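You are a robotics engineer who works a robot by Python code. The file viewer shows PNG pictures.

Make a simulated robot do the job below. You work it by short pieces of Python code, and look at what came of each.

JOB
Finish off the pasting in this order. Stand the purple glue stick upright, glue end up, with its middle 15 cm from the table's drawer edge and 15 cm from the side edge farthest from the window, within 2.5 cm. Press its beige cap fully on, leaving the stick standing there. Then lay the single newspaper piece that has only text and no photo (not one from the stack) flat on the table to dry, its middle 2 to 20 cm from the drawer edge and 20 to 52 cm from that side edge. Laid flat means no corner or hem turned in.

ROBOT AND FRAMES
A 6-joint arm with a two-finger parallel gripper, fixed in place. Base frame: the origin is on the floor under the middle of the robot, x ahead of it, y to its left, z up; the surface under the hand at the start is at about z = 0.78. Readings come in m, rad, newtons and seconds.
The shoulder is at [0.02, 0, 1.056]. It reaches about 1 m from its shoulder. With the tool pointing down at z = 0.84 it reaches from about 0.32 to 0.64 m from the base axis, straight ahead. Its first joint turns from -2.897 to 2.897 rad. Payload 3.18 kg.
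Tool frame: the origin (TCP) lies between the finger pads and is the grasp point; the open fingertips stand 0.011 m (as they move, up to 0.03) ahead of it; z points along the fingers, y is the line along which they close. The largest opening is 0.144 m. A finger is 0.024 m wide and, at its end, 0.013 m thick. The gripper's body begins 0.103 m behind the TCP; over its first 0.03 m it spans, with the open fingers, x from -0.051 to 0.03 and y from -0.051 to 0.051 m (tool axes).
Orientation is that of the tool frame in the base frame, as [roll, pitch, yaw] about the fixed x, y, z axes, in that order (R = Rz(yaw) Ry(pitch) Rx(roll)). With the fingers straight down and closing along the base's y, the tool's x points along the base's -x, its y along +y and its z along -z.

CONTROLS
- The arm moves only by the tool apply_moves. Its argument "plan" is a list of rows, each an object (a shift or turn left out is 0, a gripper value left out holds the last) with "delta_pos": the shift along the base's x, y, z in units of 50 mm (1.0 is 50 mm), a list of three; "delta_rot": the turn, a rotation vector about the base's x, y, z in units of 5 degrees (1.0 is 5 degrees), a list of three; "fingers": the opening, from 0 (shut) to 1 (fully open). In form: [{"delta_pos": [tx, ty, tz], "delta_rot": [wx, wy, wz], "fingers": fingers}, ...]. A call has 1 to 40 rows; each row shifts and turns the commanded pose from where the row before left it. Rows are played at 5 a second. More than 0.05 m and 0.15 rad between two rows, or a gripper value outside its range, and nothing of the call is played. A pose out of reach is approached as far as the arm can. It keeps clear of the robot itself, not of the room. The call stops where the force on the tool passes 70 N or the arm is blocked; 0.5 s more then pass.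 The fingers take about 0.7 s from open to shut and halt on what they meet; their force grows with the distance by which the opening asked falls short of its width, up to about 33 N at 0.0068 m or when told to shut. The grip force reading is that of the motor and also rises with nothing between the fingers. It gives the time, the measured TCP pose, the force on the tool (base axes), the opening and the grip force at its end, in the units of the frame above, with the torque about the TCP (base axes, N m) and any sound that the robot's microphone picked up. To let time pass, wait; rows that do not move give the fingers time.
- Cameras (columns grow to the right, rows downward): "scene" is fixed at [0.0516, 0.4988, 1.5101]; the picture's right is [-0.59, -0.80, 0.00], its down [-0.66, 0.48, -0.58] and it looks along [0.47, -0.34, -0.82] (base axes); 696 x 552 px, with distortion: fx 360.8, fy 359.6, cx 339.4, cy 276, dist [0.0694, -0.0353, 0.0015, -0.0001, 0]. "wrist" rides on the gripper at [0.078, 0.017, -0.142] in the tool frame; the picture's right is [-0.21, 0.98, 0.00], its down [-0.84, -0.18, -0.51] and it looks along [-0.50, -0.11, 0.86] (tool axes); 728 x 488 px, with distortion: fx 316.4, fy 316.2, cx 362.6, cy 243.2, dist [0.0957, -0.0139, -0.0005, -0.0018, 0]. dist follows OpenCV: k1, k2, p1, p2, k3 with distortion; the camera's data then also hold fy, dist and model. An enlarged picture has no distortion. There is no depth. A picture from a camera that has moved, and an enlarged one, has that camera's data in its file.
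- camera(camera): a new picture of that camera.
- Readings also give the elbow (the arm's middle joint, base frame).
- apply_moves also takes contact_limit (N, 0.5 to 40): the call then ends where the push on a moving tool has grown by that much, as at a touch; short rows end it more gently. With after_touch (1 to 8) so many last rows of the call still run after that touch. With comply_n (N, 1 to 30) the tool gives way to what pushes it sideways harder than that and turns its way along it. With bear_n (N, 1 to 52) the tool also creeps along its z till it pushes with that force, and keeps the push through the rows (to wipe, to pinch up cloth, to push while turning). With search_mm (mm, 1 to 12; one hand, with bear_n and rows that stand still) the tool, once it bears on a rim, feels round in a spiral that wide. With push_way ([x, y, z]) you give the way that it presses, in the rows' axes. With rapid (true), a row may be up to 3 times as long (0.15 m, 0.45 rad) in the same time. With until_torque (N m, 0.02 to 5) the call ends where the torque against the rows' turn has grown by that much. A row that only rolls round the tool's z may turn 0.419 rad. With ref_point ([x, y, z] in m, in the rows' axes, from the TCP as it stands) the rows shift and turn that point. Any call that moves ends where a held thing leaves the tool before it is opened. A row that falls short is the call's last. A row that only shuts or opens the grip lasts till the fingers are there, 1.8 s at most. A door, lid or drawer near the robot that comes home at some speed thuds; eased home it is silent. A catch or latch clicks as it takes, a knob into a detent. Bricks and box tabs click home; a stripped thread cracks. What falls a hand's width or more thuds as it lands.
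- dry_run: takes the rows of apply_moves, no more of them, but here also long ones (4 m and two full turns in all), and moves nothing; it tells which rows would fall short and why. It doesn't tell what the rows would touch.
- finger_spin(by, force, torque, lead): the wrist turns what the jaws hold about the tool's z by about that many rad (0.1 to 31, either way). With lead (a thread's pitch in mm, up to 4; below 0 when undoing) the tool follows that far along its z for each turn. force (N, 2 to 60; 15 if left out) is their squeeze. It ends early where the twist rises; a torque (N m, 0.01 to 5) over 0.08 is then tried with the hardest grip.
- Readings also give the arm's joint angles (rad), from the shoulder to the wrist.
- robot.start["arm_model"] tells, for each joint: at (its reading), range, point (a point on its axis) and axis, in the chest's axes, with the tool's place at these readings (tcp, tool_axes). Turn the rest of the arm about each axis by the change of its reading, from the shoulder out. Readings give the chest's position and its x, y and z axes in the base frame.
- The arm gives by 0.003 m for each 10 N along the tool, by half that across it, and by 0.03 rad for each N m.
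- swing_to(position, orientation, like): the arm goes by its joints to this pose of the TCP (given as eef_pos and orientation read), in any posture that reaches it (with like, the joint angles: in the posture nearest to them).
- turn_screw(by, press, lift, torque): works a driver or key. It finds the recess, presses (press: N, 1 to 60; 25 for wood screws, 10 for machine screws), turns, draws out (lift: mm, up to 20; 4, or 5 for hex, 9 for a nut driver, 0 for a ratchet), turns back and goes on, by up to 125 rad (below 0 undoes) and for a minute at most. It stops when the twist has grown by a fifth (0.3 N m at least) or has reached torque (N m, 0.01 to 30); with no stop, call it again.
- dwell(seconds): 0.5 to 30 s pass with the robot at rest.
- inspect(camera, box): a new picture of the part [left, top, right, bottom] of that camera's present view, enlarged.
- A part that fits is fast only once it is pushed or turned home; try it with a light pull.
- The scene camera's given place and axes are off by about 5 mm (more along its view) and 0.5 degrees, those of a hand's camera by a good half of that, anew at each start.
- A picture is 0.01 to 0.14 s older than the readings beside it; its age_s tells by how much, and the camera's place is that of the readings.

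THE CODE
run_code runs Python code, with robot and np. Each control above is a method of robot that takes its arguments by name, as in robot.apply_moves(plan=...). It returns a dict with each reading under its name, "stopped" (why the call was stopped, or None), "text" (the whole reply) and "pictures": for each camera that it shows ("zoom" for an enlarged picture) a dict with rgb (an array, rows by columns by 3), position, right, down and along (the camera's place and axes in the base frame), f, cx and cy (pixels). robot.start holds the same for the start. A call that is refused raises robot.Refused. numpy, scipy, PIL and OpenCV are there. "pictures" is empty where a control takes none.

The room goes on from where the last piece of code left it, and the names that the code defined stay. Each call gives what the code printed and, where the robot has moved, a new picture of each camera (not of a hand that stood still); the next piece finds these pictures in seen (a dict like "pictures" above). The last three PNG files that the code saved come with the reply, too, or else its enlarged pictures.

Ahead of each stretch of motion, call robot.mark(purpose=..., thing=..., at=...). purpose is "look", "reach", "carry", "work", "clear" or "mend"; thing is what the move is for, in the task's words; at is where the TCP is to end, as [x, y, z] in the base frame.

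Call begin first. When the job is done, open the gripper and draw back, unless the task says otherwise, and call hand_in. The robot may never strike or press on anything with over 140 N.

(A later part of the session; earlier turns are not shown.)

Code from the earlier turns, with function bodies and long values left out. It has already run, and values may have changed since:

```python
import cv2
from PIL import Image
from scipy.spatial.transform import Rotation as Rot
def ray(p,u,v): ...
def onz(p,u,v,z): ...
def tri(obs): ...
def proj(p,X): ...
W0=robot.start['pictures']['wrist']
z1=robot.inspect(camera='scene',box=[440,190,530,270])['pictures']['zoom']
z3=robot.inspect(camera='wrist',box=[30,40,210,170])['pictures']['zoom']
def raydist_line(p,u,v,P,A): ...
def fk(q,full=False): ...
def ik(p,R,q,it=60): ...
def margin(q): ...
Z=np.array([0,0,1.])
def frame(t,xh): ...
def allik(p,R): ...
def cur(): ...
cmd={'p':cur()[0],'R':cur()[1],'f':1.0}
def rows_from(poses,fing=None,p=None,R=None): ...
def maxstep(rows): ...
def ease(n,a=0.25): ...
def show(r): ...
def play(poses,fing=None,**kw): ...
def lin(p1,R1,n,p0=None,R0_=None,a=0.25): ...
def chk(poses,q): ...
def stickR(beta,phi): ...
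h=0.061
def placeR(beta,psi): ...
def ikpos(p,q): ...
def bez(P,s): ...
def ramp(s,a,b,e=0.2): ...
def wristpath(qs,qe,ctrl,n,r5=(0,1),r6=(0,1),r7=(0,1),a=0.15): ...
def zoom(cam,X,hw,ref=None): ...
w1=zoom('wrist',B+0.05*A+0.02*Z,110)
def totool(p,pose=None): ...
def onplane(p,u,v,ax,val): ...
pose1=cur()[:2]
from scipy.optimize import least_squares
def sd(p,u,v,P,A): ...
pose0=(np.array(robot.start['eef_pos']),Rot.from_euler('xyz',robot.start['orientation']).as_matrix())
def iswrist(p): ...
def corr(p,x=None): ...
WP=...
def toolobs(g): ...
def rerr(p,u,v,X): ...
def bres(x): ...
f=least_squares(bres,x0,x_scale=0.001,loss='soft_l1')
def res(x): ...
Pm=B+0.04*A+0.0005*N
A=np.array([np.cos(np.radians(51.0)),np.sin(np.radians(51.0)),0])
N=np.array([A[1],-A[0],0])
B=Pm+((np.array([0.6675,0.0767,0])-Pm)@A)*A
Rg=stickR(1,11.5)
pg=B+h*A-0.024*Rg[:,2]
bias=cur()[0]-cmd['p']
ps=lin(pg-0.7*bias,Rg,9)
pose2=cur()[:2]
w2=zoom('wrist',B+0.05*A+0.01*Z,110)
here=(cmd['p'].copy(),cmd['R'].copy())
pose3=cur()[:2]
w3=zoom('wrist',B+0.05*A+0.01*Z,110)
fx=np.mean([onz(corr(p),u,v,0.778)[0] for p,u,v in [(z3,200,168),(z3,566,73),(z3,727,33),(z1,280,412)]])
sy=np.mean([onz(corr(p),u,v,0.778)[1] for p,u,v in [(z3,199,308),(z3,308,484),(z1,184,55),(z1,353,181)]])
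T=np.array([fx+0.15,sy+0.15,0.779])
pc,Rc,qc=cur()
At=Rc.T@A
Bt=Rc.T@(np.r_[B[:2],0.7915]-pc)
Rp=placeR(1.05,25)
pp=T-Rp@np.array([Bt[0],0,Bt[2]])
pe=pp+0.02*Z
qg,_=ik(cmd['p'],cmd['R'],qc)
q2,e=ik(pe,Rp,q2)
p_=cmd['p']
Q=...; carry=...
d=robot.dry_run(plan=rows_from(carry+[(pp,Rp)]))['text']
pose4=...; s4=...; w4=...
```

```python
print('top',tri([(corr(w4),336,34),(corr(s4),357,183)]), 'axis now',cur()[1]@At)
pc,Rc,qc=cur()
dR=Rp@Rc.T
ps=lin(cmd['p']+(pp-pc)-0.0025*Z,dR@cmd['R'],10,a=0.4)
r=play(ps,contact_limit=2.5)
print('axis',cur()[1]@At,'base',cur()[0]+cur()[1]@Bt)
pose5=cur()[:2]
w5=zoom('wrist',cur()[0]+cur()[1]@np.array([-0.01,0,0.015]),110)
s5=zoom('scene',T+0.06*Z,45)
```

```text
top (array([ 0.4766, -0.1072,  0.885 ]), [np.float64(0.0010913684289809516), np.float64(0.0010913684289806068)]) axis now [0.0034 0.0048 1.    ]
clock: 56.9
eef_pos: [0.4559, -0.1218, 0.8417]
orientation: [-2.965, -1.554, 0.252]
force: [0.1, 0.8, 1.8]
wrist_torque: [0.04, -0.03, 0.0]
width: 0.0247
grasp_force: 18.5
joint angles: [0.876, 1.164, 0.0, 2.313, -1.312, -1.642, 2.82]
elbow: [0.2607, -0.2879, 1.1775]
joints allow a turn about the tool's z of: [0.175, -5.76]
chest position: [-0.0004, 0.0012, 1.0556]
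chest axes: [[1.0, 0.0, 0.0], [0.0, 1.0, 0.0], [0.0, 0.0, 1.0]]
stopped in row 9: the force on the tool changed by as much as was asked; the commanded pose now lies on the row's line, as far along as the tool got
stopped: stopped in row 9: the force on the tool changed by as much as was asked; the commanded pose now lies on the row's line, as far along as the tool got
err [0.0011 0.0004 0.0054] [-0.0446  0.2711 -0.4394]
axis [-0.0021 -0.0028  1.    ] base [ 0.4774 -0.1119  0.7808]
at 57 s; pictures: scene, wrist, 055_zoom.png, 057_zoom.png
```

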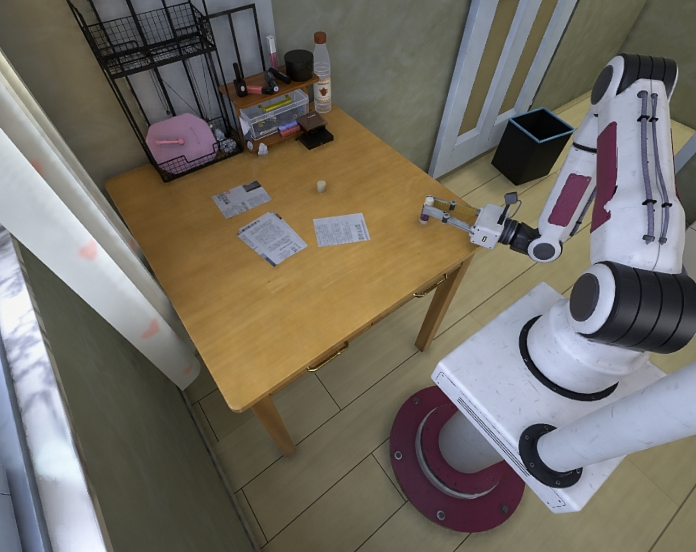

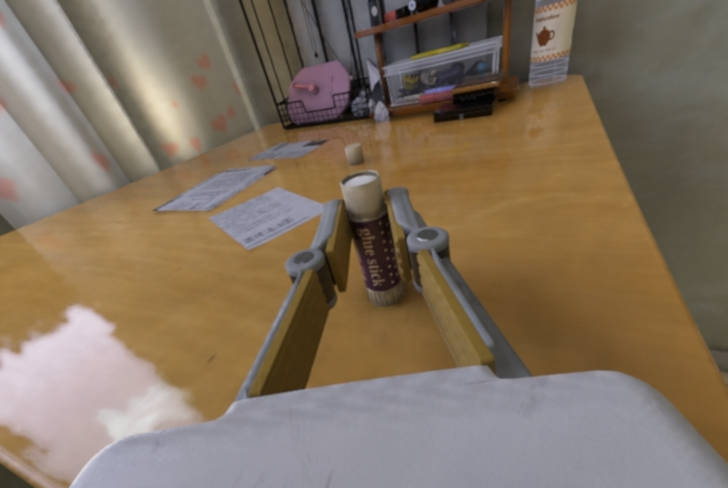

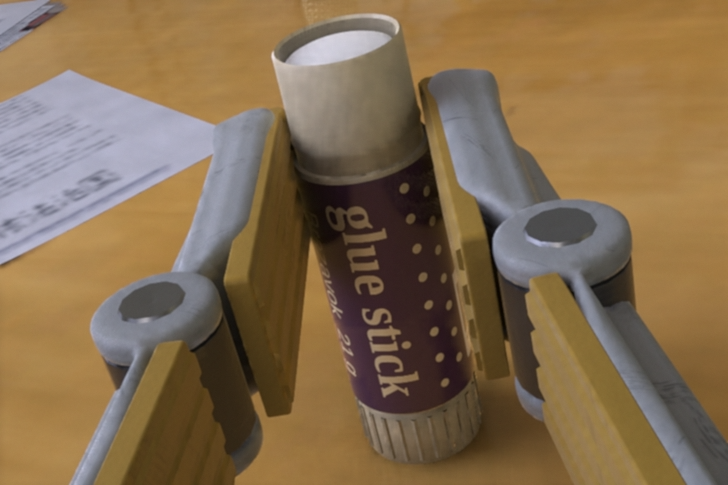

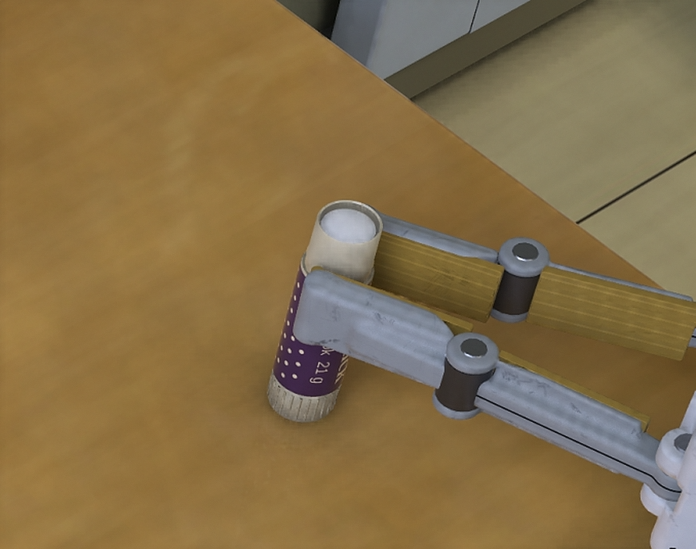

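```python
ST=np.array([0.4772,-0.1112])
def toolpts(w):
    P=[]
    for sx in (-1,0,1):
        for sy_ in (-1,1):
            for z in np.linspace(-0.1,0.03,14):
                for dy in (0,0.015): P.append((0.0125*sx,sy_*(w/2+dy),z))
    for x in np.linspace(-0.051,0.03,6):
        for y in np.linspace(-0.055,0.055,8):
            for z in np.linspace(-0.103,-0.3,12): P.append((x,y,z))
    for x in (0.05,0.075,0.1):
        for y in (-0.005,0.017,0.04):
            for z in (-0.125,-0.15,-0.18): P.append((x,y,z))
    return np.array(P)
def clear(ps,w,top=0.867):
    TP=toolpts(w);o=[]
    for p,R in ps:
        X=p+TP@R.T; dr=np.maximum(0,np.linalg.norm(X[:,:2]-ST,axis=1)-0.0126); dz=np.maximum(0,X[:,2]-top)
        o.append((np.hypot(dr,dz).min(),X[:,2].min()-0.78))
    return np.array(o)
def downR(theta,psi):
    t_,s_=np.radians([theta,psi]);e=np.array([np.cos(s_),np.sin(s_),0])
    return frame(np.sin(t_)*e-np.cos(t_)*Z,-e)
CAP=np.array([0.752,0.0423,0.796])
Rcg=downR(15,3.2); pcg=CAP-0.0215*Rcg[:,2]; pcpre=pcg-0.036*Rcg[:,2]
qcp,e=ik(pcpre,Rcg,[0,1,0,1,0,0.8,0]);print(qcp,ik(pcg,Rcg,qcp))
p_up=cmd['p']+0.058*Z-0.012*cmd['R'][:,2]; R_up=Rot.from_rotvec(-np.radians(5)*cmd['R'][:,1]).as_matrix()@cmd['R'];print(R_up[:,2])
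up=lin(p_up,R_up,5); Qu=chk(up,cur()[2]); print(clear(up,0.05).T)
go,Q=wristpath(Qu[-1],qcp,[p_up,p_up+np.array([0.07,0.03,0.11]),pcpre+np.array([-0.06,0.0,0.10]),pcpre],30,r5=(0,0.55),r6=(0.0,1),r7=(0.05,0.97),a=0.1)
print(maxstep(rows_from(go,p=p_up,R=R_up)),np.array([margin(q) for q in Q]).min(0))
for (p,R),q,c_ in zip(go,Q,clear(go,0.05)): print(p,R[:,2],q.round(2),c_)
print(robot.dry_run(plan=rows_from(up+go+[(pcg,Rcg)]))['text'])
```

```text
[-0.0579  0.9533  0.      1.1705 -0.0007  0.756   0.0026] (array([-0.0578,  1.0275,  0.    ,  1.1254, -0.0007,  0.727 ,  0.0026]), np.float64(4.458879677648712e-06))
[ 0.9045  0.4136 -0.1036]
min margin [1.9531 0.9205 0.1231 1.5409 0.3776 0.0713] max dq [0.0094 0.0663 0.     0.0381 0.0035 0.0332 0.0335]
[[0.012  0.0117 0.0118 0.0169 0.0216]
 [0.0193 0.0371 0.0548 0.0726 0.0797]]
(np.float64(0.015545484634328517), np.float64(0.18236687703839408)) [1.957  1.1062 0.0014 1.5414 0.204  0.0713]
[ 0.4463 -0.1262  0.9019] [ 0.9035  0.4162 -0.1024] [ 0.91  0.91  0.    2.44 -1.32 -1.52  2.93] [0.0229 0.0815]
[ 0.4503 -0.1244  0.9077] [ 0.9015  0.4203 -0.1034] [ 0.89  0.89  0.    2.44 -1.31 -1.52  2.93] [0.0272 0.0864]
[ 0.4575 -0.1208  0.9167] [ 0.9022  0.4147 -0.1188] [ 0.86  0.85  0.    2.45 -1.28 -1.5   2.93] [0.0346 0.0955]
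[ 0.4666 -0.1159  0.9262] [ 0.9084  0.3873 -0.1572] [ 0.82  0.79  0.    2.49 -1.2  -1.46  2.91] [0.0425 0.1065]
[ 0.4764 -0.1102  0.9345] [ 0.916   0.3414 -0.2108] [ 0.76  0.71  0.    2.52 -1.1  -1.4   2.86] [0.049  0.1169]
[ 0.4868 -0.1039  0.9415] [ 0.9173  0.2942 -0.2683] [ 0.69  0.63  0.    2.55 -0.99 -1.32  2.78] [0.0547 0.1257]
[ 0.4976 -0.0971  0.9472] [ 0.9124  0.2467 -0.3267] [ 0.61  0.56  0.    2.56 -0.88 -1.22  2.68] [0.0584 0.1294]
[ 0.5089 -0.0897  0.9518] [ 0.9036  0.1991 -0.3792] [ 0.52  0.49  0.    2.56 -0.76 -1.12  2.54] [0.0613 0.1285]
[ 0.5205 -0.082   0.9553] [ 0.8928  0.1528 -0.4238] [ 0.44  0.44  0.    2.55 -0.65 -1.01  2.39] [0.0652 0.1279]
[ 0.5324 -0.074   0.9577] [ 0.8795  0.1087 -0.4633] [ 0.35  0.41  0.    2.53 -0.54 -0.91  2.24] [0.0707 0.1278]
[ 0.5446 -0.0657  0.959 ] [ 0.8633  0.0676 -0.5001] [ 0.28  0.38  0.    2.5  -0.43 -0.8   2.1 ] [0.0774 0.1279]
[ 0.557  -0.0572  0.9593] [ 0.8437  0.0302 -0.536 ] [ 0.21  0.37  0.    2.45 -0.32 -0.7   1.95] [0.0853 0.1279]
[ 0.5696 -0.0486  0.9586] [ 0.8202 -0.0021 -0.5721] [ 0.14  0.36  0.    2.4  -0.21 -0.59  1.8 ] [0.0942 0.1275]
[ 0.5822 -0.04    0.957 ] [ 0.7925 -0.0257 -0.6094] [ 0.09  0.37  0.    2.34 -0.1  -0.49  1.65] [0.1035 0.1267]
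[ 0.5948 -0.0314  0.9545] [ 0.7611 -0.0331 -0.6478] [ 0.06  0.38  0.    2.27 -0.03 -0.38  1.51] [0.1132 0.1239]
[ 0.6074 -0.023   0.9511] [ 0.7265 -0.0278 -0.6866] [ 0.04  0.4   0.    2.2  -0.   -0.28  1.36] [0.1232 0.1201]
[ 0.6199 -0.0147  0.9469] [ 0.6888 -0.0168 -0.7248] [ 0.02  0.43  0.    2.13 -0.   -0.17  1.21] [0.1341 0.1163]
[ 0.6322 -0.0068  0.9419] [ 0.6476 -0.0071 -0.7619] [ 0.01  0.46  0.    2.04 -0.   -0.07  1.06] [0.1461 0.1124]
[0.6443 0.0009 0.9361] [ 0.6034  0.0008 -0.7975] [-0.    0.5   0.    1.96 -0.    0.04  0.92] [0.1541 0.1084]
[0.6562 0.0081 0.9296] [ 0.5564  0.007  -0.8309] [-0.01  0.54  0.    1.87 -0.    0.14  0.77] [0.1592 0.1043]
[0.6677 0.0147 0.9225] [ 0.507   0.0114 -0.8618] [-0.02  0.58  0.    1.78 -0.    0.25  0.62] [0.1663 0.0997]
[0.6788 0.0209 0.9148] [ 0.4558  0.0142 -0.89  ] [-0.03  0.63  0.    1.68 -0.    0.36  0.48] [0.1754 0.0947]
[0.6894 0.0263 0.9064] [ 0.4033  0.0156 -0.915 ] [-0.04  0.69  0.    1.58 -0.    0.46  0.33] [0.1865 0.089 ]
[0.6995 0.0311 0.8975] [ 0.3541  0.0158 -0.9351] [-0.05  0.74  0.    1.48 -0.    0.56  0.2 ] [0.1963 0.0822]
[0.7091 0.035  0.8881] [ 0.3151  0.0156 -0.9489] [-0.05  0.8   0.    1.38 -0.    0.64  0.11] [0.1951 0.0743]
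[0.718  0.0381 0.8781] [ 0.2864  0.0152 -0.958 ] [-0.05  0.85  0.    1.31 -0.    0.7   0.04] [0.1951 0.0653]
[0.7262 0.0402 0.8678] [ 0.268   0.0148 -0.9633] [-0.06  0.9   0.    1.24 -0.    0.73  0.01] [0.1957 0.0555]
[0.7325 0.0412 0.8589] [ 0.2601  0.0146 -0.9655] [-0.06  0.93  0.    1.2  -0.    0.75  0.  ] [0.1964 0.0466]
[0.736  0.0415 0.8534] [ 0.2585  0.0145 -0.9659] [-0.06  0.95  0.    1.18 -0.    0.76  0.  ] [0.1966 0.0412]
[0.7371 0.0415 0.8515] [ 0.2584  0.0144 -0.9659] [-0.06  0.95  0.    1.17 -0.    0.76  0.  ] [0.1966 0.0393]
every row is in reach
at 57 s; pictures: scene, wrist
```

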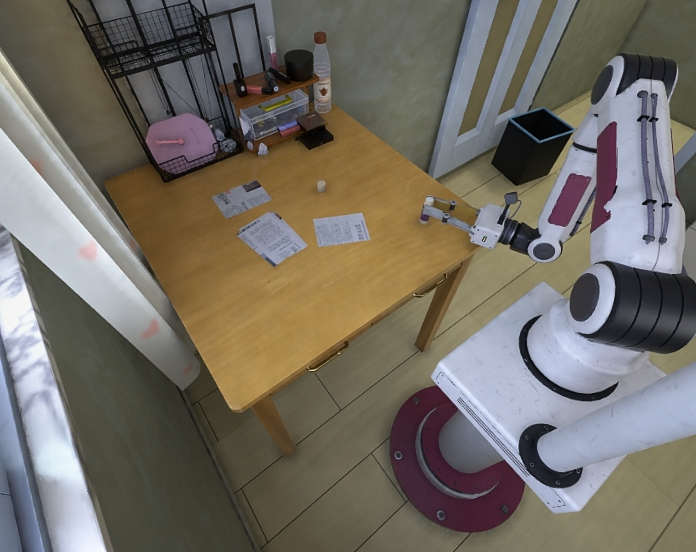

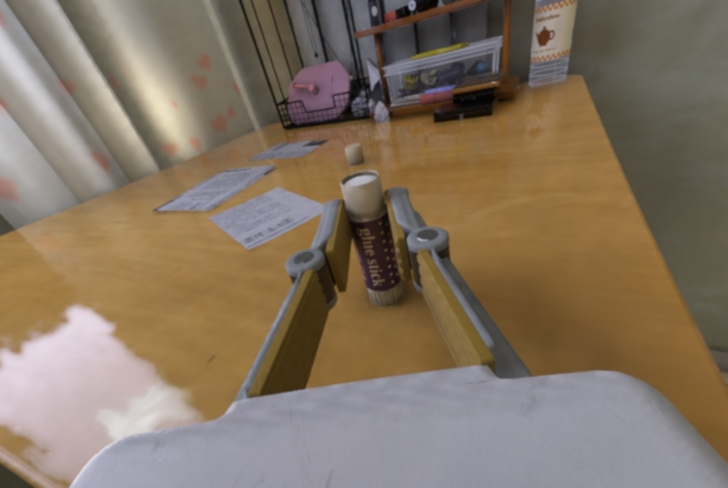

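```python
robot.mark(purpose='clear',thing='purple glue stick',at=[float(x) for x in p_up])
here=(cmd['p'].copy(),cmd['R'].copy())
r=play([here]*2+up,[0.030/0.144,0.048/0.144]+[None]*len(up))
pose6=cur()[:2]
w6=zoom('wrist',np.r_[ST,0.835],80)
s6=zoom('scene',np.r_[ST,0.83],30)
Rcg=downR(14,3.2); pcg=CAP-0.0215*Rcg[:,2]; pcpre=pcg-0.036*Rcg[:,2]
qcp,e=ik(pcpre,Rcg,qcp); qs,e=ik(cmd['p'],cmd['R'],cur()[2])
go,Q=wristpath(qs,qcp,[p_up,p_up+np.array([0.10,0.02,0.10]),pcpre+np.array([-0.05,0.0,0.09]),pcpre],37,r5=(0,0.55),r6=(0.0,1),r7=(0.02,1),a=0.08)
print(maxstep(rows_from(go)),np.array([margin(q) for q in Q]).min(0),clear(go,0.05).T)
print(robot.dry_run(plan=rows_from(go+[(pcg,Rcg)]))['text'])
```

```text
clock: 59.5
eef_pos: [0.445, -0.1242, 0.8987]
orientation: [3.121, -1.465, 0.453]
force: [0.3, -0.6, 1.6]
wrist_torque: [0.0, -0.01, -0.02]
width: 0.0476
grasp_force: 0.0
joint angles: [0.904, 0.916, 0.0, 2.445, -1.319, -1.517, 2.925]
elbow: [0.2266, -0.2634, 1.2642]
joints allow a turn about the tool's z of: [0.0, -5.934]
chest position: [-0.0004, 0.0012, 1.0556]
chest axes: [[1.0, 0.0, 0.0], [0.0, 1.0, 0.0], [0.0, 0.0, 1.0]]
stopped: None
err [ 0.      0.0026 -0.0012] [-0.314  -0.0199  0.2266]
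(np.float64(0.012134242860053907), np.float64(0.1438836272217711)) [1.9569 1.0925 0.0433 1.5412 0.1666 0.0713] [[0.0223 0.0249 0.0298 0.0356 0.0404 0.0452 0.0482 0.0505 0.0533 0.0568
  0.0614 0.0668 0.073  0.0799 0.0872 0.0947 0.1009 0.1076 0.1152 0.1244
  0.1343 0.1435 0.1512 0.1568 0.162  0.1682 0.1754 0.1836 0.1926 0.2016
  0.2015 0.2007 0.2002 0.1999 0.1996 0.1994 0.1993]
 [0.081  0.0841 0.0898 0.0969 0.104  0.111  0.1176 0.1229 0.122  0.1213
  0.121  0.1209 0.121  0.121  0.1208 0.1204 0.1197 0.1179 0.1151 0.1122
  0.1093 0.1063 0.1033 0.1003 0.0971 0.0937 0.09   0.0861 0.0818 0.0769
  0.0713 0.0651 0.0584 0.0513 0.0449 0.041  0.0397]]
every row is in reach
at 60 s; pictures: scene, wrist, 063_zoom.png, 065_zoom.png
```

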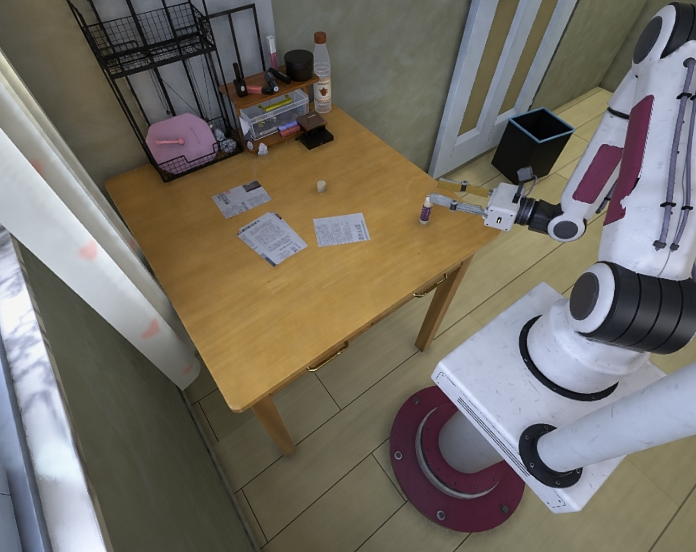

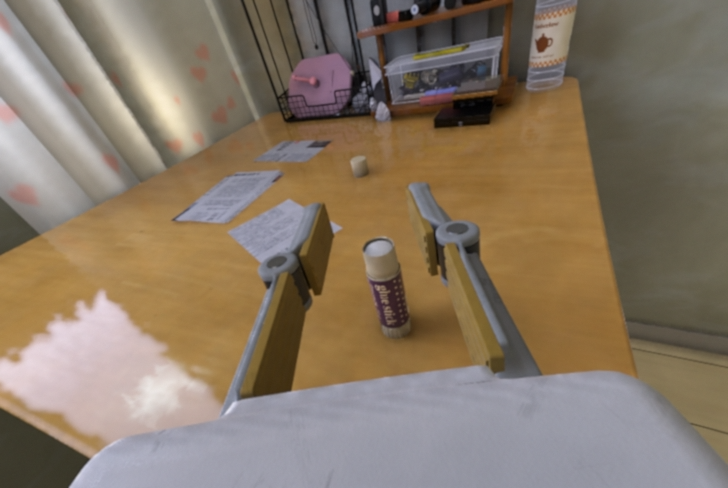

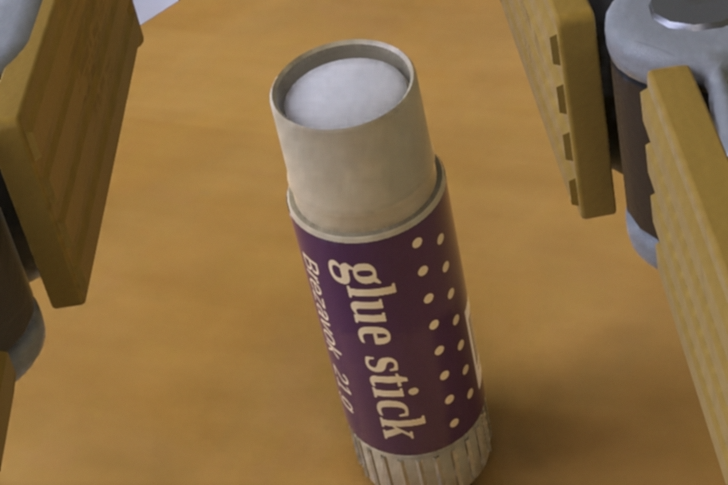

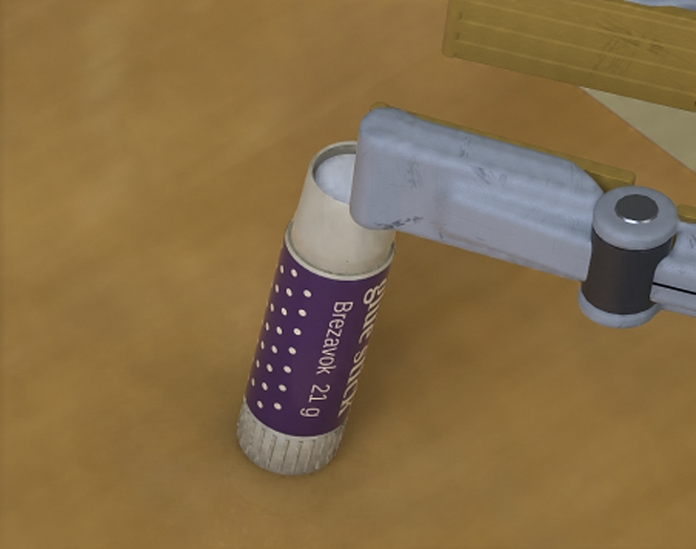

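```python
robot.mark(purpose='reach',thing='beige cap',at=[float(x) for x in pcg])
r=play(go)
pose7=cur()[:2]
w7=zoom('wrist',CAP+0.01*Z,100)
s7=zoom('scene',CAP+0.02*Z,35)
s7b=zoom('scene',np.r_[ST,0.83],30)
```

```text
clock: 67.3
eef_pos: [0.7382, 0.0434, 0.8534]
orientation: [-3.137, 0.244, -3.081]
force: [-0.2, -0.6, 0.2]
wrist_torque: [-0.01, 0.02, 0.0]
width: 0.0476
grasp_force: 0.1
joint angles: [-0.061, 0.967, 0.0, 1.131, -0.009, 0.799, 0.009]
elbow: [0.3641, 0.0195, 1.2496]
joints allow a turn about the tool's z of: [2.967, -2.967]
chest position: [-0.0004, 0.0012, 1.0556]
chest axes: [[1.0, 0.0, 0.0], [0.0, 1.0, 0.0], [0.0, 0.0, 1.0]]
stopped: None
err [0.0001 0.0019 0.0016] [-0.2561  0.005   0.2081]
at 67 s; pictures: scene, wrist, 070_zoom.png, 072_zoom.png, 074_zoom.png
```

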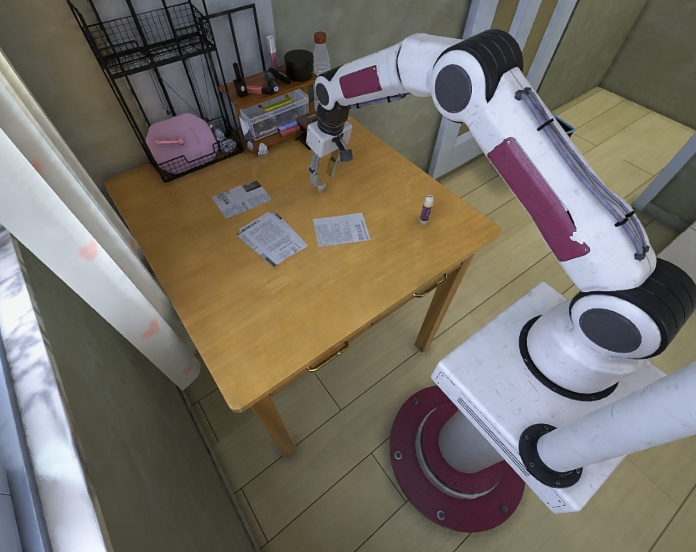

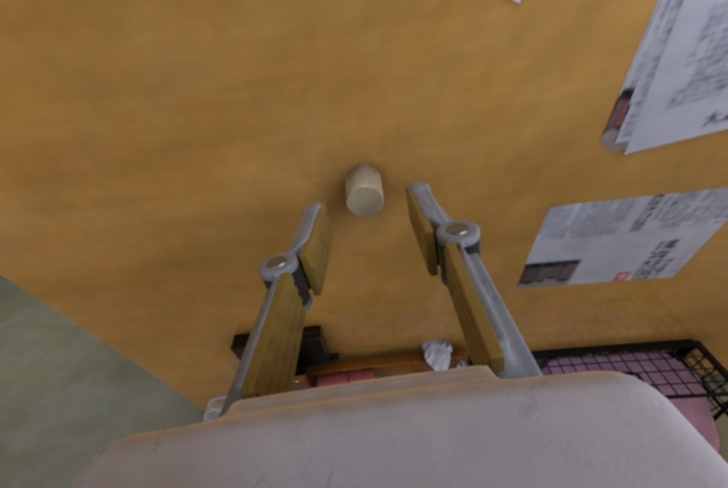

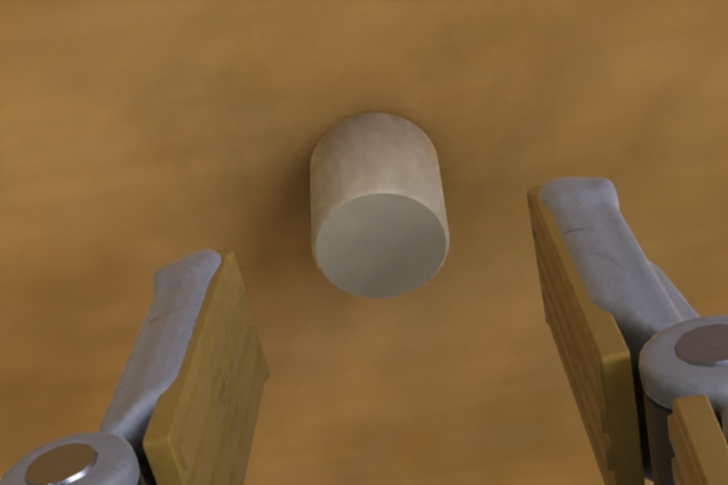

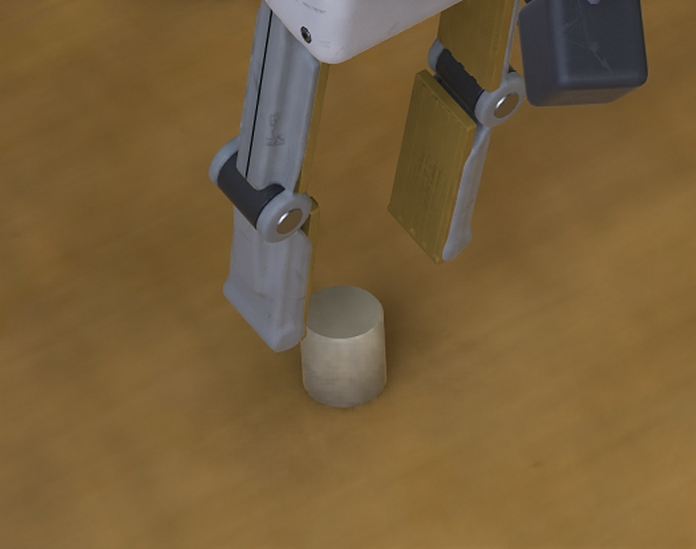

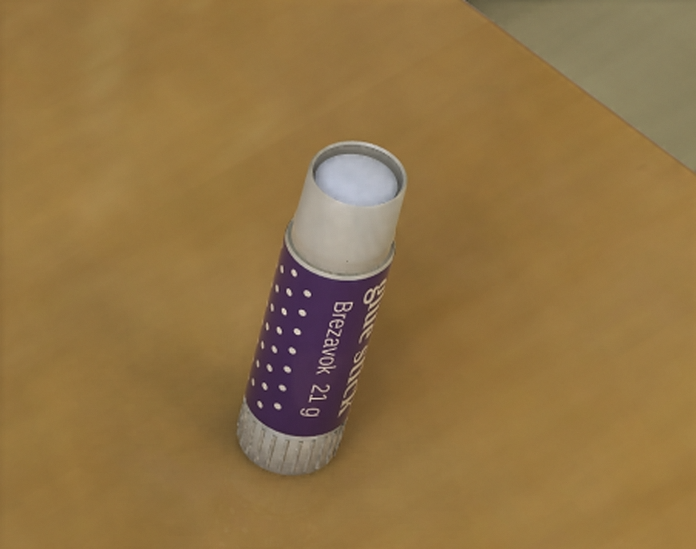

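```python
del WP['K3']
WP['cap']+=[(w7,380,245),(s7,344,312)]
WP['top']=[(s7b,359,174),(w6,343,85),(w5,336,40),(s5,349,222)]
WP['top4']=[(w4,336,34),(s4,357,183)]
WP['P1']+=[(w4,88,91),(w5,69,70)]
names=list(WP)
_t0=toolobs
def toolobs(g,_t0=_t0):
    xw,z1_,z0_,xp,dyp,dzp,dw=g[:7]; c_=0.0238+dw; d_=0.01235+dw; z7=z1_-0.0004; z4=z1_+0.0008
    o=[(p,ps,t,u,v,(sg*2 if p is W0 else sg)) for p,ps,t,u,v,sg in _t0(g)]
    return o+[(w7,pose7,(xw,-c_,z7),234,251,1),(w7,pose7,(-xw,-c_,z7),269,374,1),(w7,pose7,(xw,c_,z7),527,191,1),
      (s7,pose7,(xw,-c_,z7),438,263,1),(s7,pose7,(-xw,-c_,z7),387,208,1),(s7,pose7,(xp,c_+dyp,z7-dzp),290,221,1),(s7,pose7,(xp,-c_-dyp,z7-dzp),506,105,1),
      (s4,pose4,(xp,-d_-dyp,z4-dzp),485,308,1),(s4,pose4,(xp,d_+dyp,z4-dzp),536,210,1),(w4,pose4,(xp,-d_-dyp,z4-dzp),151,294,1),(w4,pose4,(xp,d_+dyp,z4-dzp),560,219,1)]
x0=np.r_[f.x[:20],np.array([tri(WP[n])[0] for n in names]).ravel()]
f=least_squares(bres,x0,x_scale=0.001,loss='soft_l1'); CAL=f.x[:12]
print(CAL,f.x[12:20]);print(dict(zip(names,f.x[20:].reshape(-1,3))));print(f.fun.round(1))
print('cap top now',tri([(corr(w7),380,245),(corr(s7),344,312)]))
print('cap bottom',tri([(corr(w7),374,163),(corr(s7),344,381)]))
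```

```text
[-0.0037  0.0002 -0.0044 -0.0014  0.0009 -0.0009  0.0031  0.0003 -0.0008
  0.0014  0.001  -0.0008] [0.0118 0.0274 0.0092 0.013  0.0147 0.0583 0.0001 0.7812]
{'P1': array([0.6675, 0.1321, 0.7814]), 'P2': array([0.6055, 0.0053, 0.7811]), 'P3': array([0.5136, 0.0507, 0.7812]), 'P4': array([0.5746, 0.1767, 0.7811]), 'K1': array([0.7642, 0.2176, 0.7812]), 'K2': array([0.5968, 0.1988, 0.7875]), 'cap': array([0.7527, 0.0414, 0.8058]), 'idot': array([0.6869, 0.1072, 0.8035]), 'top': array([ 0.4785, -0.11  ,  0.8656]), 'top4': array([ 0.4775, -0.1079,  0.8857])}
[-1.2  0.1 -1.5 -0.3  0.2 -0.2  0.6  0.1 -0.1  0.2  0.1 -0.1  0.8 -1.8
 -1.1  0.2  0.2 -0.6  0.1 -0.4 -0.6 -0.6  0.1 -0.6  0.1  1.6  2.5 -0.3
 -0.4  0.7 -0.5 -0.2 -0.1  0.7 -0.5  0.3  0.4 -0.2 -0.3  0.1  0.5 -0.1
  0.1 -0.1 -0.   0.  -0.   0.   0.   0.5 -0.2  0.2  0.1 -0.3 -0.3 -0.4
  0.   0.1  0.2  0.9 -0.3 -0.1 -0.1  0.5 -0.2 -2.7 -0.4  0.3 -0.   0.4
 -0.4  0.8 -0.2 -0.  -0.4 -4.7  2.1  8.1 -2.5  1.7  0.3 -0.3 -0.2  3.6
  0.3 -1.2 -0.1 -0.4 -0.  -0.   0.1  0.  -0.7 -2.5  1.4 -1.8  0.2 -0.9
  1.1 -2.2 -1.  -2.3 -1.3 -1.1  0.  -1.1  0.3 -2.3  0.3 -1.7  0.7 -0.5
 -0.9 -3.  -0.5  0.2  0.3  0.3 -0.2  0.4 -0.1  0.6  0.3  0.9 -3.9  2.2
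 -3.   0.6 -3.1  0.2 -0.   0.6  0.   0.3  0.5  0.9  0.5 -0.3  0.4  0.2
 -0.4  5.9  7.4 12.1  7.3]
cap top now (array([0.7534, 0.0411, 0.8047]), [np.float64(0.0001809875438745547), np.float64(0.00018098754387471942)])
cap bottom (array([0.7539, 0.0414, 0.7775]), [np.float64(0.00037903030608318336), np.float64(0.00037903030608301915)])
at 67 s; pictures: none, as the robot has not moved
```

```python
for p,ps in [(W0,pose0),(w1,pose1),(w2,pose2),(w3,pose3),(w4,pose4),(w5,pose5),(w6,pose6),(w7,pose7)]:
    t_=totool(p,ps);print(t_['position'],t_['along'],t_['right'])
del WP['idot']; names=list(WP)
_t1=toolobs
def toolobs(g,_t1=_t1): return _t1(g)[:-2]
x0=np.r_[f.x[:20],np.array([tri(WP[n])[0] for n in names]).ravel()]
def bres2(x): return np.r_[bres(x),(x[19]-0.7797)/0.0006]
f=least_squares(bres2,x0,x_scale=0.001,loss='soft_l1'); CAL=f.x[:12]
print(CAL,f.x[12:20]);print(dict(zip(names,f.x[20:].reshape(-1,3))))
ct=tri([(corr(w7),380,245),(corr(s7),344,312)]);print(ct)
CAP=np.r_[ct[0][:2],0.7965]
pcg=CAP-0.0205*Rcg[:,2]
robot.mark(purpose='reach',thing='beige cap',at=[float(x) for x in pcg])
pc,Rc,qc=cur()
ps=lin(cmd['p']+(pcg-pc),Rcg@Rc.T@cmd['R'],7)
r=play(ps,[None,None,None,0.042/0.144,None,None,None],contact_limit=5)
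pose8=cur()[:2]
w8=zoom('wrist',CAP+0.005*Z,90)
s8=zoom('scene',CAP+0.01*Z,30)
```

```text
[ 0.0775  0.0185 -0.1418] [-0.4978 -0.1058  0.8608] [-0.2109  0.9775 -0.0018]
[ 0.0779  0.0171 -0.1428] [-0.4961 -0.1066  0.8617] [-0.2102  0.9776 -0.    ]
[ 0.0787  0.0166 -0.1432] [-0.4978 -0.1072  0.8606] [-0.21    0.9776  0.0002]
[ 0.0807  0.0161 -0.1428] [-0.4955 -0.1054  0.8622] [-0.2082  0.9781 -0.    ]
[ 0.0793  0.0156 -0.1404] [-0.496  -0.1058  0.8619] [-0.2082  0.9781  0.0002]
[ 0.0782  0.0159 -0.1411] [-0.4955 -0.1072  0.862 ] [-0.2099  0.9776  0.0009]
[ 0.0799  0.0159 -0.1412] [-0.4959 -0.1051  0.8619] [-0.2077  0.9782 -0.0001]
[ 0.0768  0.0169 -0.1431] [-0.4962 -0.1089  0.8614] [-0.2114  0.9774  0.0018]
[-0.0042 -0.0003 -0.0032 -0.0025  0.0022  0.0009  0.0029  0.0002  0.0008
  0.0016  0.001  -0.0003] [ 0.0118  0.0277  0.0097  0.0127  0.0147  0.0581 -0.      0.7807]
{'P1': array([0.6681, 0.1319, 0.7809]), 'P2': array([0.6055, 0.0054, 0.7806]), 'P3': array([0.514 , 0.0506, 0.7807]), 'P4': array([0.5751, 0.1766, 0.7806]), 'K1': array([0.764 , 0.2172, 0.7813]), 'K2': array([0.5973, 0.1986, 0.7872]), 'cap': array([0.7526, 0.0414, 0.8058]), 'top': array([ 0.4789, -0.1096,  0.8655]), 'top4': array([ 0.4778, -0.1076,  0.8856])}
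(array([0.7534, 0.0409, 0.8045]), [np.float64(0.0001645602148914191), np.float64(0.00016456021489163363)])
clock: 69.4
eef_pos: [0.75, 0.0405, 0.8171]
orientation: [-3.137, 0.244, -3.081]
force: [-0.2, -0.9, 0.7]
wrist_torque: [-0.01, 0.0, -0.01]
width: 0.0416
grasp_force: 0.0
joint angles: [-0.056, 1.047, 0.0, 1.077, -0.007, 0.773, 0.002]
elbow: [0.3794, 0.0207, 1.2209]
joints allow a turn about the tool's z of: [2.967, -2.967]
chest position: [-0.0004, 0.0012, 1.0556]
chest axes: [[1.0, 0.0, 0.0], [0.0, 1.0, 0.0], [0.0, 0.0, 1.0]]
stopped: None
err [0.0016 0.0017 0.0023] [-0.5121  0.0099  0.4162]
at 69 s; pictures: scene, wrist, 078_zoom.png, 080_zoom.png
```

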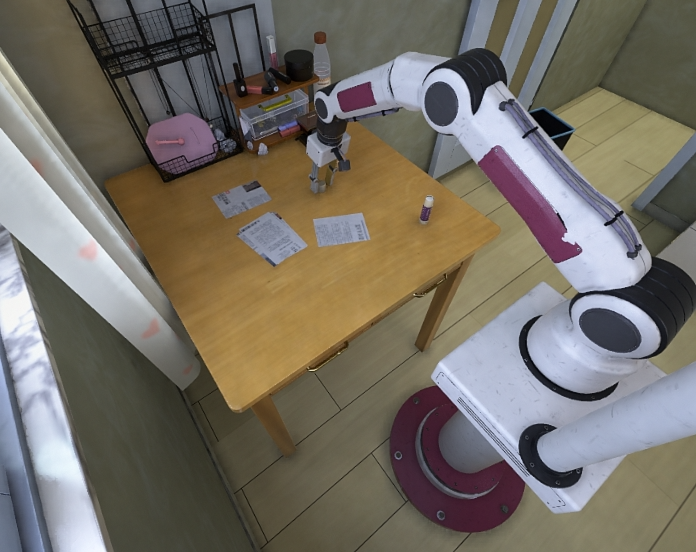

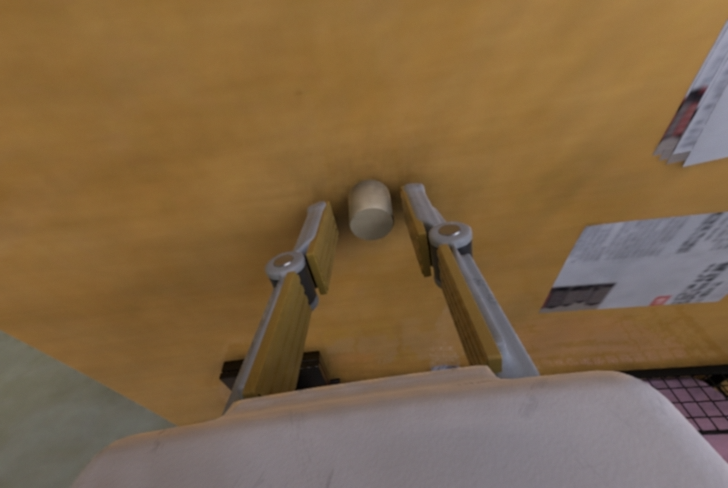

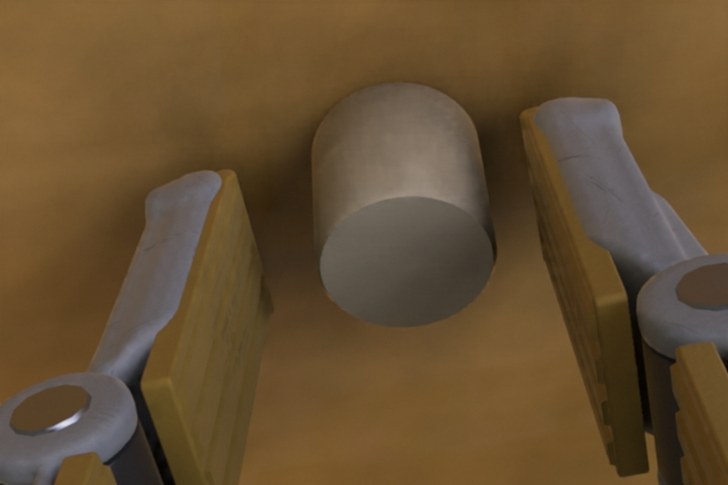

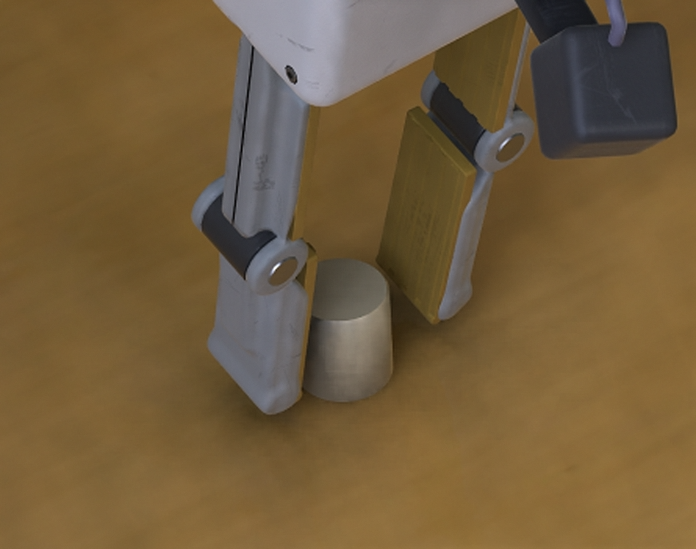

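```python
here=(cmd['p']+np.array([-0.001,0.001,0]),cmd['R'].copy())
r=play([here]*3,[0.032/0.144,0.025/0.144,0.017/0.144])
pose9=cur()[:2]
WB=[290,150,450,257]
w9=robot.inspect(camera='wrist',box=WB)['pictures']['zoom']
s9=zoom('scene',CAP+0.01*Z,30)
```

```text
clock: 70.5
eef_pos: [0.7484, 0.0399, 0.817]
orientation: [3.139, 0.249, -3.084]
force: [-0.9, -0.7, 0.7]
mean force: [0.5, -0.26, -0.09]
wrist_torque: [0.01, 0.01, -0.01]
width: 0.0262
grasp_force: 30.3
joint angles: [-0.056, 1.038, 0.0, 1.098, 0.003, 0.754, -0.003]
elbow: [0.3779, 0.0201, 1.2223]
joints allow a turn about the tool's z of: [2.967, -2.967]
chest position: [-0.0004, 0.0012, 1.0556]
chest axes: [[1.0, 0.0, 0.0], [0.0, 1.0, 0.0], [0.0, 0.0, 1.0]]
stopped: None
err [0.001  0.0001 0.0022] [-0.0976 -0.2537  0.3436]
at 71 s; pictures: scene, wrist, 083_zoom.png, 085_zoom.png
```

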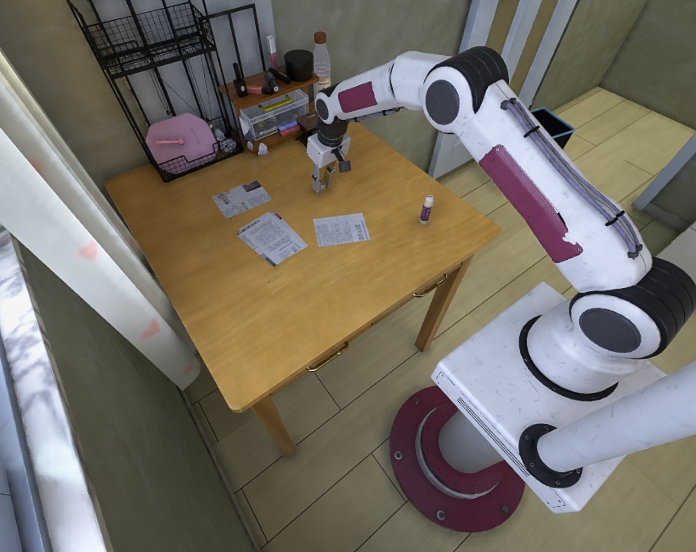

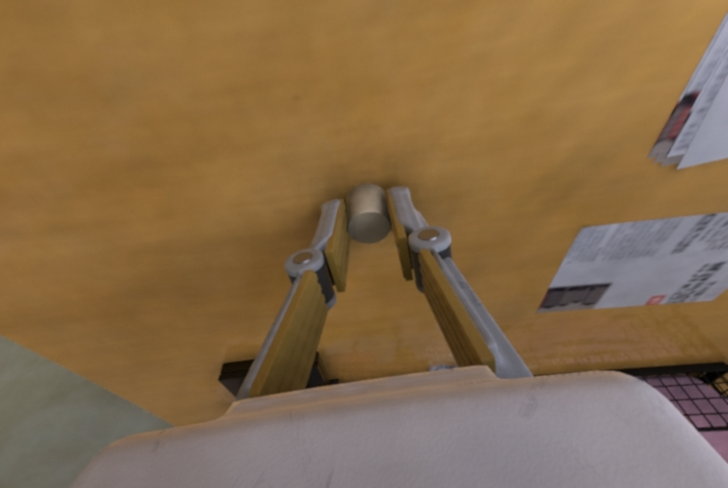

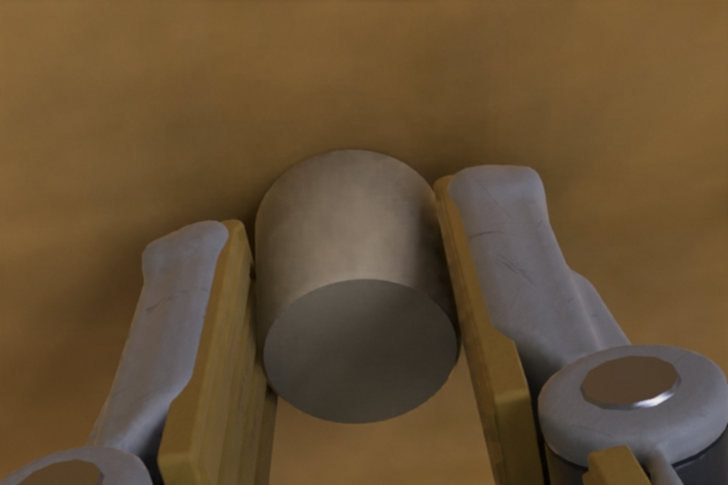

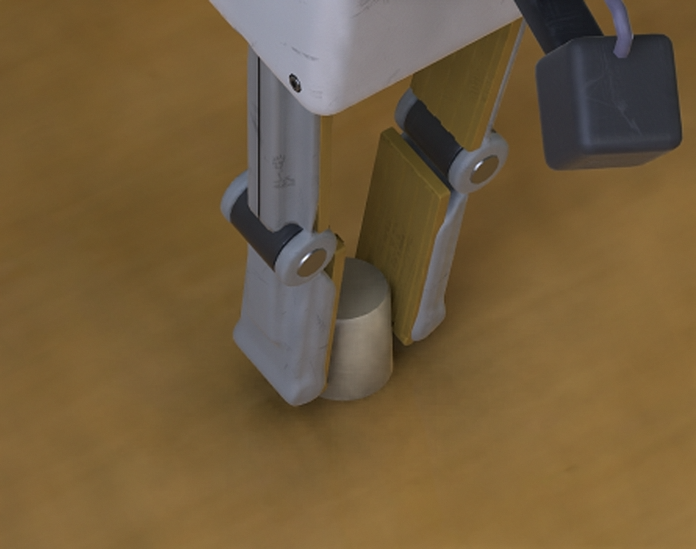

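```python
pc,Rc,qc=cur()
capb=np.array([0.7532,0.0409,0.780]); off=capb-cmd['p']
Ry=Rot.from_euler('z',-11,degrees=True).as_matrix()
TOP=np.array([0.4785,-0.1100,0.866])
p_h=TOP+0.007*Z-Ry@off; R_h=Ry@cmd['R']; p_=cmd['p'].copy(); R_=cmd['R'].copy()
ctrl=[p_,p_+np.array([-0.015,0,0.08]),p_h+np.array([0.04,0.02,0.055]),p_h]
ps=[(bez(ctrl,s),Rot.from_euler('z',-11*s,degrees=True).as_matrix()@R_) for s in ease(18,0.3)]
Qc=chk(ps,qc);print(Qc[-1],maxstep(rows_from(ps)));print(np.array([p+Ry@off-TOP for p,R in ps[-8:]]))
robot.mark(purpose='carry',thing='beige cap',at=[float(x) for x in p_h])
r=play(ps)
pose10=cur()[:2]
WB2=[300,135,440,229]
w10=robot.inspect(camera='wrist',box=WB)['pictures']['zoom']
SB=[398,176,462,227]
s10=robot.inspect(camera='scene',box=SB)['pictures']['zoom']
w10b=robot.inspect(camera='wrist',box=[280,115,450,229])['pictures']['zoom']
```

```text
min margin [2.6052 1.0192 0.412  2.7781 0.1928 2.8116] max dq [0.0382 0.0789 0.     0.1123 0.0137 0.0334 0.034 ]
[ 0.2572  0.3478  0.      2.1536  0.0842  0.3989 -0.1903] (np.float64(0.034920871585127015), np.float64(0.015201254775434552))
[[0.0886 0.0494 0.0247]
 [0.0617 0.0341 0.0269]
 [0.0377 0.0206 0.0255]
 [0.0209 0.0112 0.0215]
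 [0.0102 0.0053 0.0163]
 [0.004  0.002  0.0115]
 [0.0009 0.0005 0.0082]
 [0.     0.     0.007 ]]
clock: 74.4
eef_pos: [0.4719, -0.1101, 0.9091]
orientation: [3.141, 0.241, 3.003]
force: [0.1, 0.1, -0.3]
wrist_torque: [0.0, 0.0, -0.01]
width: 0.0262
grasp_force: 30.4
joint angles: [0.253, 0.344, 0.0, 2.154, 0.072, 0.403, -0.176]
elbow: [0.1838, -0.0422, 1.4156]
joints allow a turn about the tool's z of: [3.142, -2.793]
chest position: [-0.0004, 0.0012, 1.0556]
chest axes: [[1.0, 0.0, 0.0], [0.0, 1.0, 0.0], [0.0, 0.0, 1.0]]
stopped: None
err [-0.0007 -0.0001  0.0013] [-0.1911  0.2393  0.0759]
at 74 s; pictures: scene, wrist, 088_zoom.png, 089_zoom.png, 090_zoom.png
```

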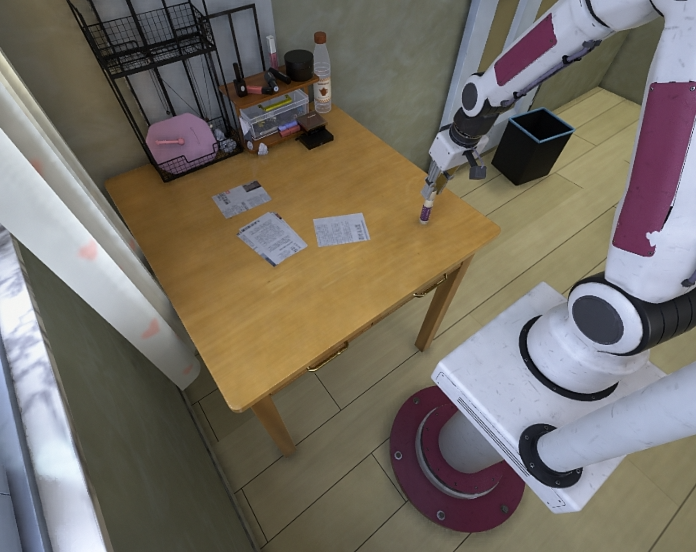

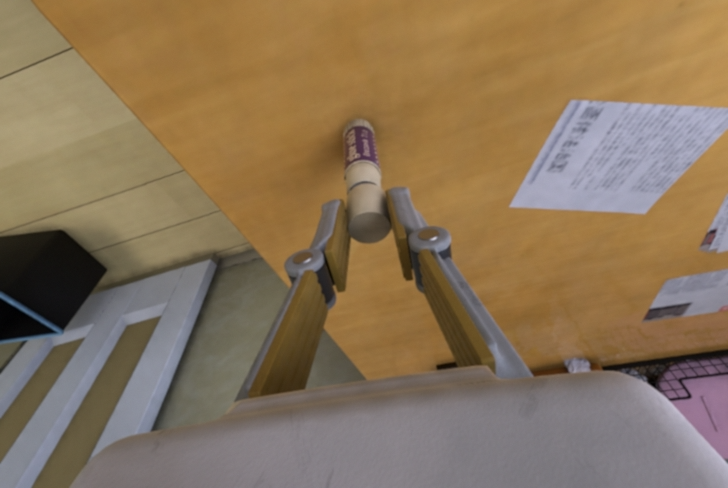

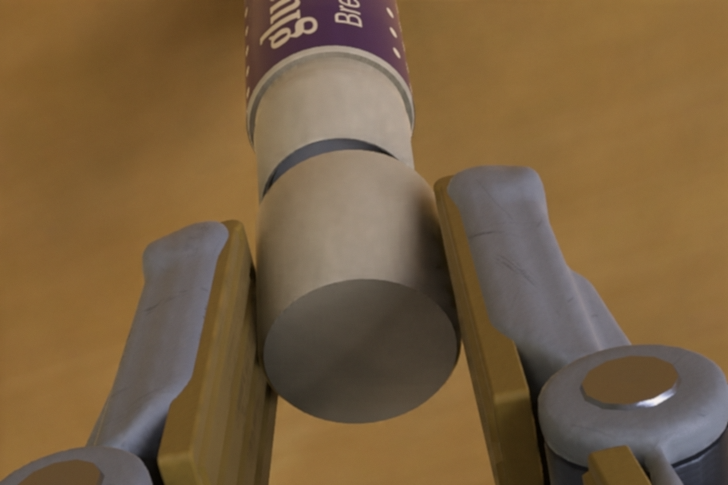

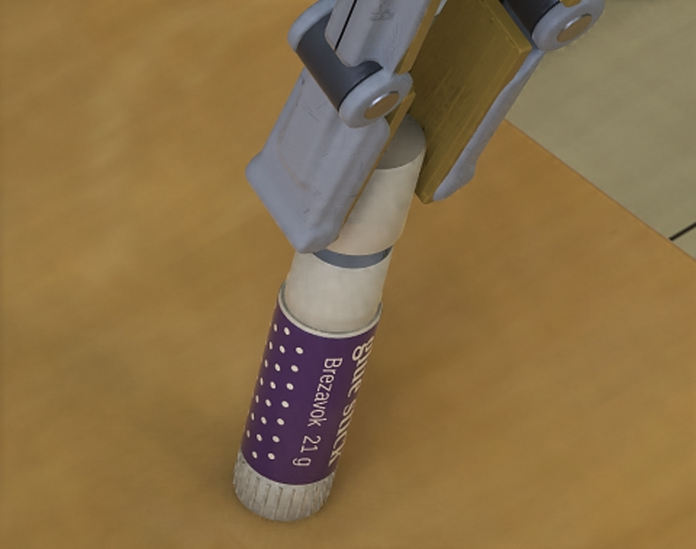

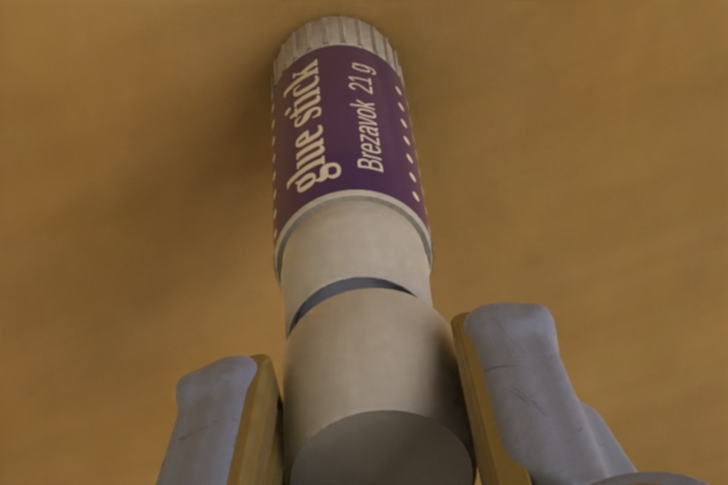

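```python
from scipy.ndimage import map_coordinates, gaussian_filter
s10b=robot.inspect(camera='scene',box=[413,184,447,211])['pictures']['zoom']
w10c=robot.inspect(camera='wrist',box=[300,155,435,245])['pictures']['zoom']
def circ(c,r,a): return np.c_[c[0]+r*np.cos(a),c[1]+r*np.sin(a),np.full(len(a),c[2])]
def cres(p,pts,c,r): return [np.linalg.norm(onz(p,u,v,c[2])[:2]-c[:2])-r for u,v in pts]
cw=corr(w10);cs=corr(s10);cs7=corr(s7b)
neck=[(cw,[(263,187),(280,160),(305,144),(335,138),(365,141),(390,153)]),(cs7,[(311,170),(358,141),(407,179),(365,207),(328,197),(395,153),(325,149)]),(cs,[(315,255),(330,263),(355,268),(378,263),(388,255)])]
capB=[(cw,[(256,225),(266,194),(290,168),(320,154),(350,150),(385,155),(415,171),(432,190)]),(cs,[(328,250),(345,255),(365,256),(385,250),(397,240)])]
capT=[(cw,[(263,355),(275,318),(310,291),(360,279),(410,286),(445,311),(458,345),(440,390),(400,416),(355,423),(305,413),(275,389)]),(cs,[(378,168),(395,168),(414,160),(424,146),(421,127)])]
sh=[(cw,[(247,125),(254,88),(280,60),(325,46),(370,53),(400,77),(414,110)]),(cs,[(278,298),(288,320),(310,334),(340,338),(367,329),(381,311)])]
def fitc(o,c0,r0):
    g=least_squares(lambda x:np.concatenate([cres(p,pt,x[:3],x[3]) for p,pt in o])*1000,np.r_[c0,r0],x_scale=.001); return g.x,np.abs(g.fun).max().round(2)
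np.set_printoptions(precision=5)
FN=fitc(neck,TOP,.011);FB=fitc(capB,TOP+.007*Z,.013);FT=fitc(capT,TOP+.03*Z,.012);FS=fitc(sh,TOP-.02*Z,.0125)
print('neck',FN,'\nshoulder',FS,'\ncapB',FB,'\ncapT',FT)
ims=[]
for p in (corr(w10c),corr(s10b)):
    im=p['rgb'].copy()
    for F,col in ((FN,(0,255,0)),(FB,(255,0,0)),(FT,(255,255,0)),(FS,(0,255,255))):
        for u,v in proj(p,circ(F[0][:3],F[0][3],np.linspace(0,6.283,70))): cv2.circle(im,(int(round(u)),int(round(v))),1,col,-1)
    ims.append(im)
Image.fromarray(ims[0]).save('o1.png');Image.fromarray(ims[1]).save('o2.png')
```

```text
neck (array([ 0.47852, -0.11065,  0.86482,  0.01089]), np.float64(0.69)) 
shoulder (array([ 0.47882, -0.11073,  0.8436 ,  0.01275]), np.float64(1.02)) 
capB (array([ 0.47823, -0.10948,  0.87157,  0.0128 ]), np.float64(0.94)) 
capT (array([ 0.47805, -0.10957,  0.89715,  0.01174]), np.float64(0.92))
at 74 s; pictures: o1.png, o2.png
```

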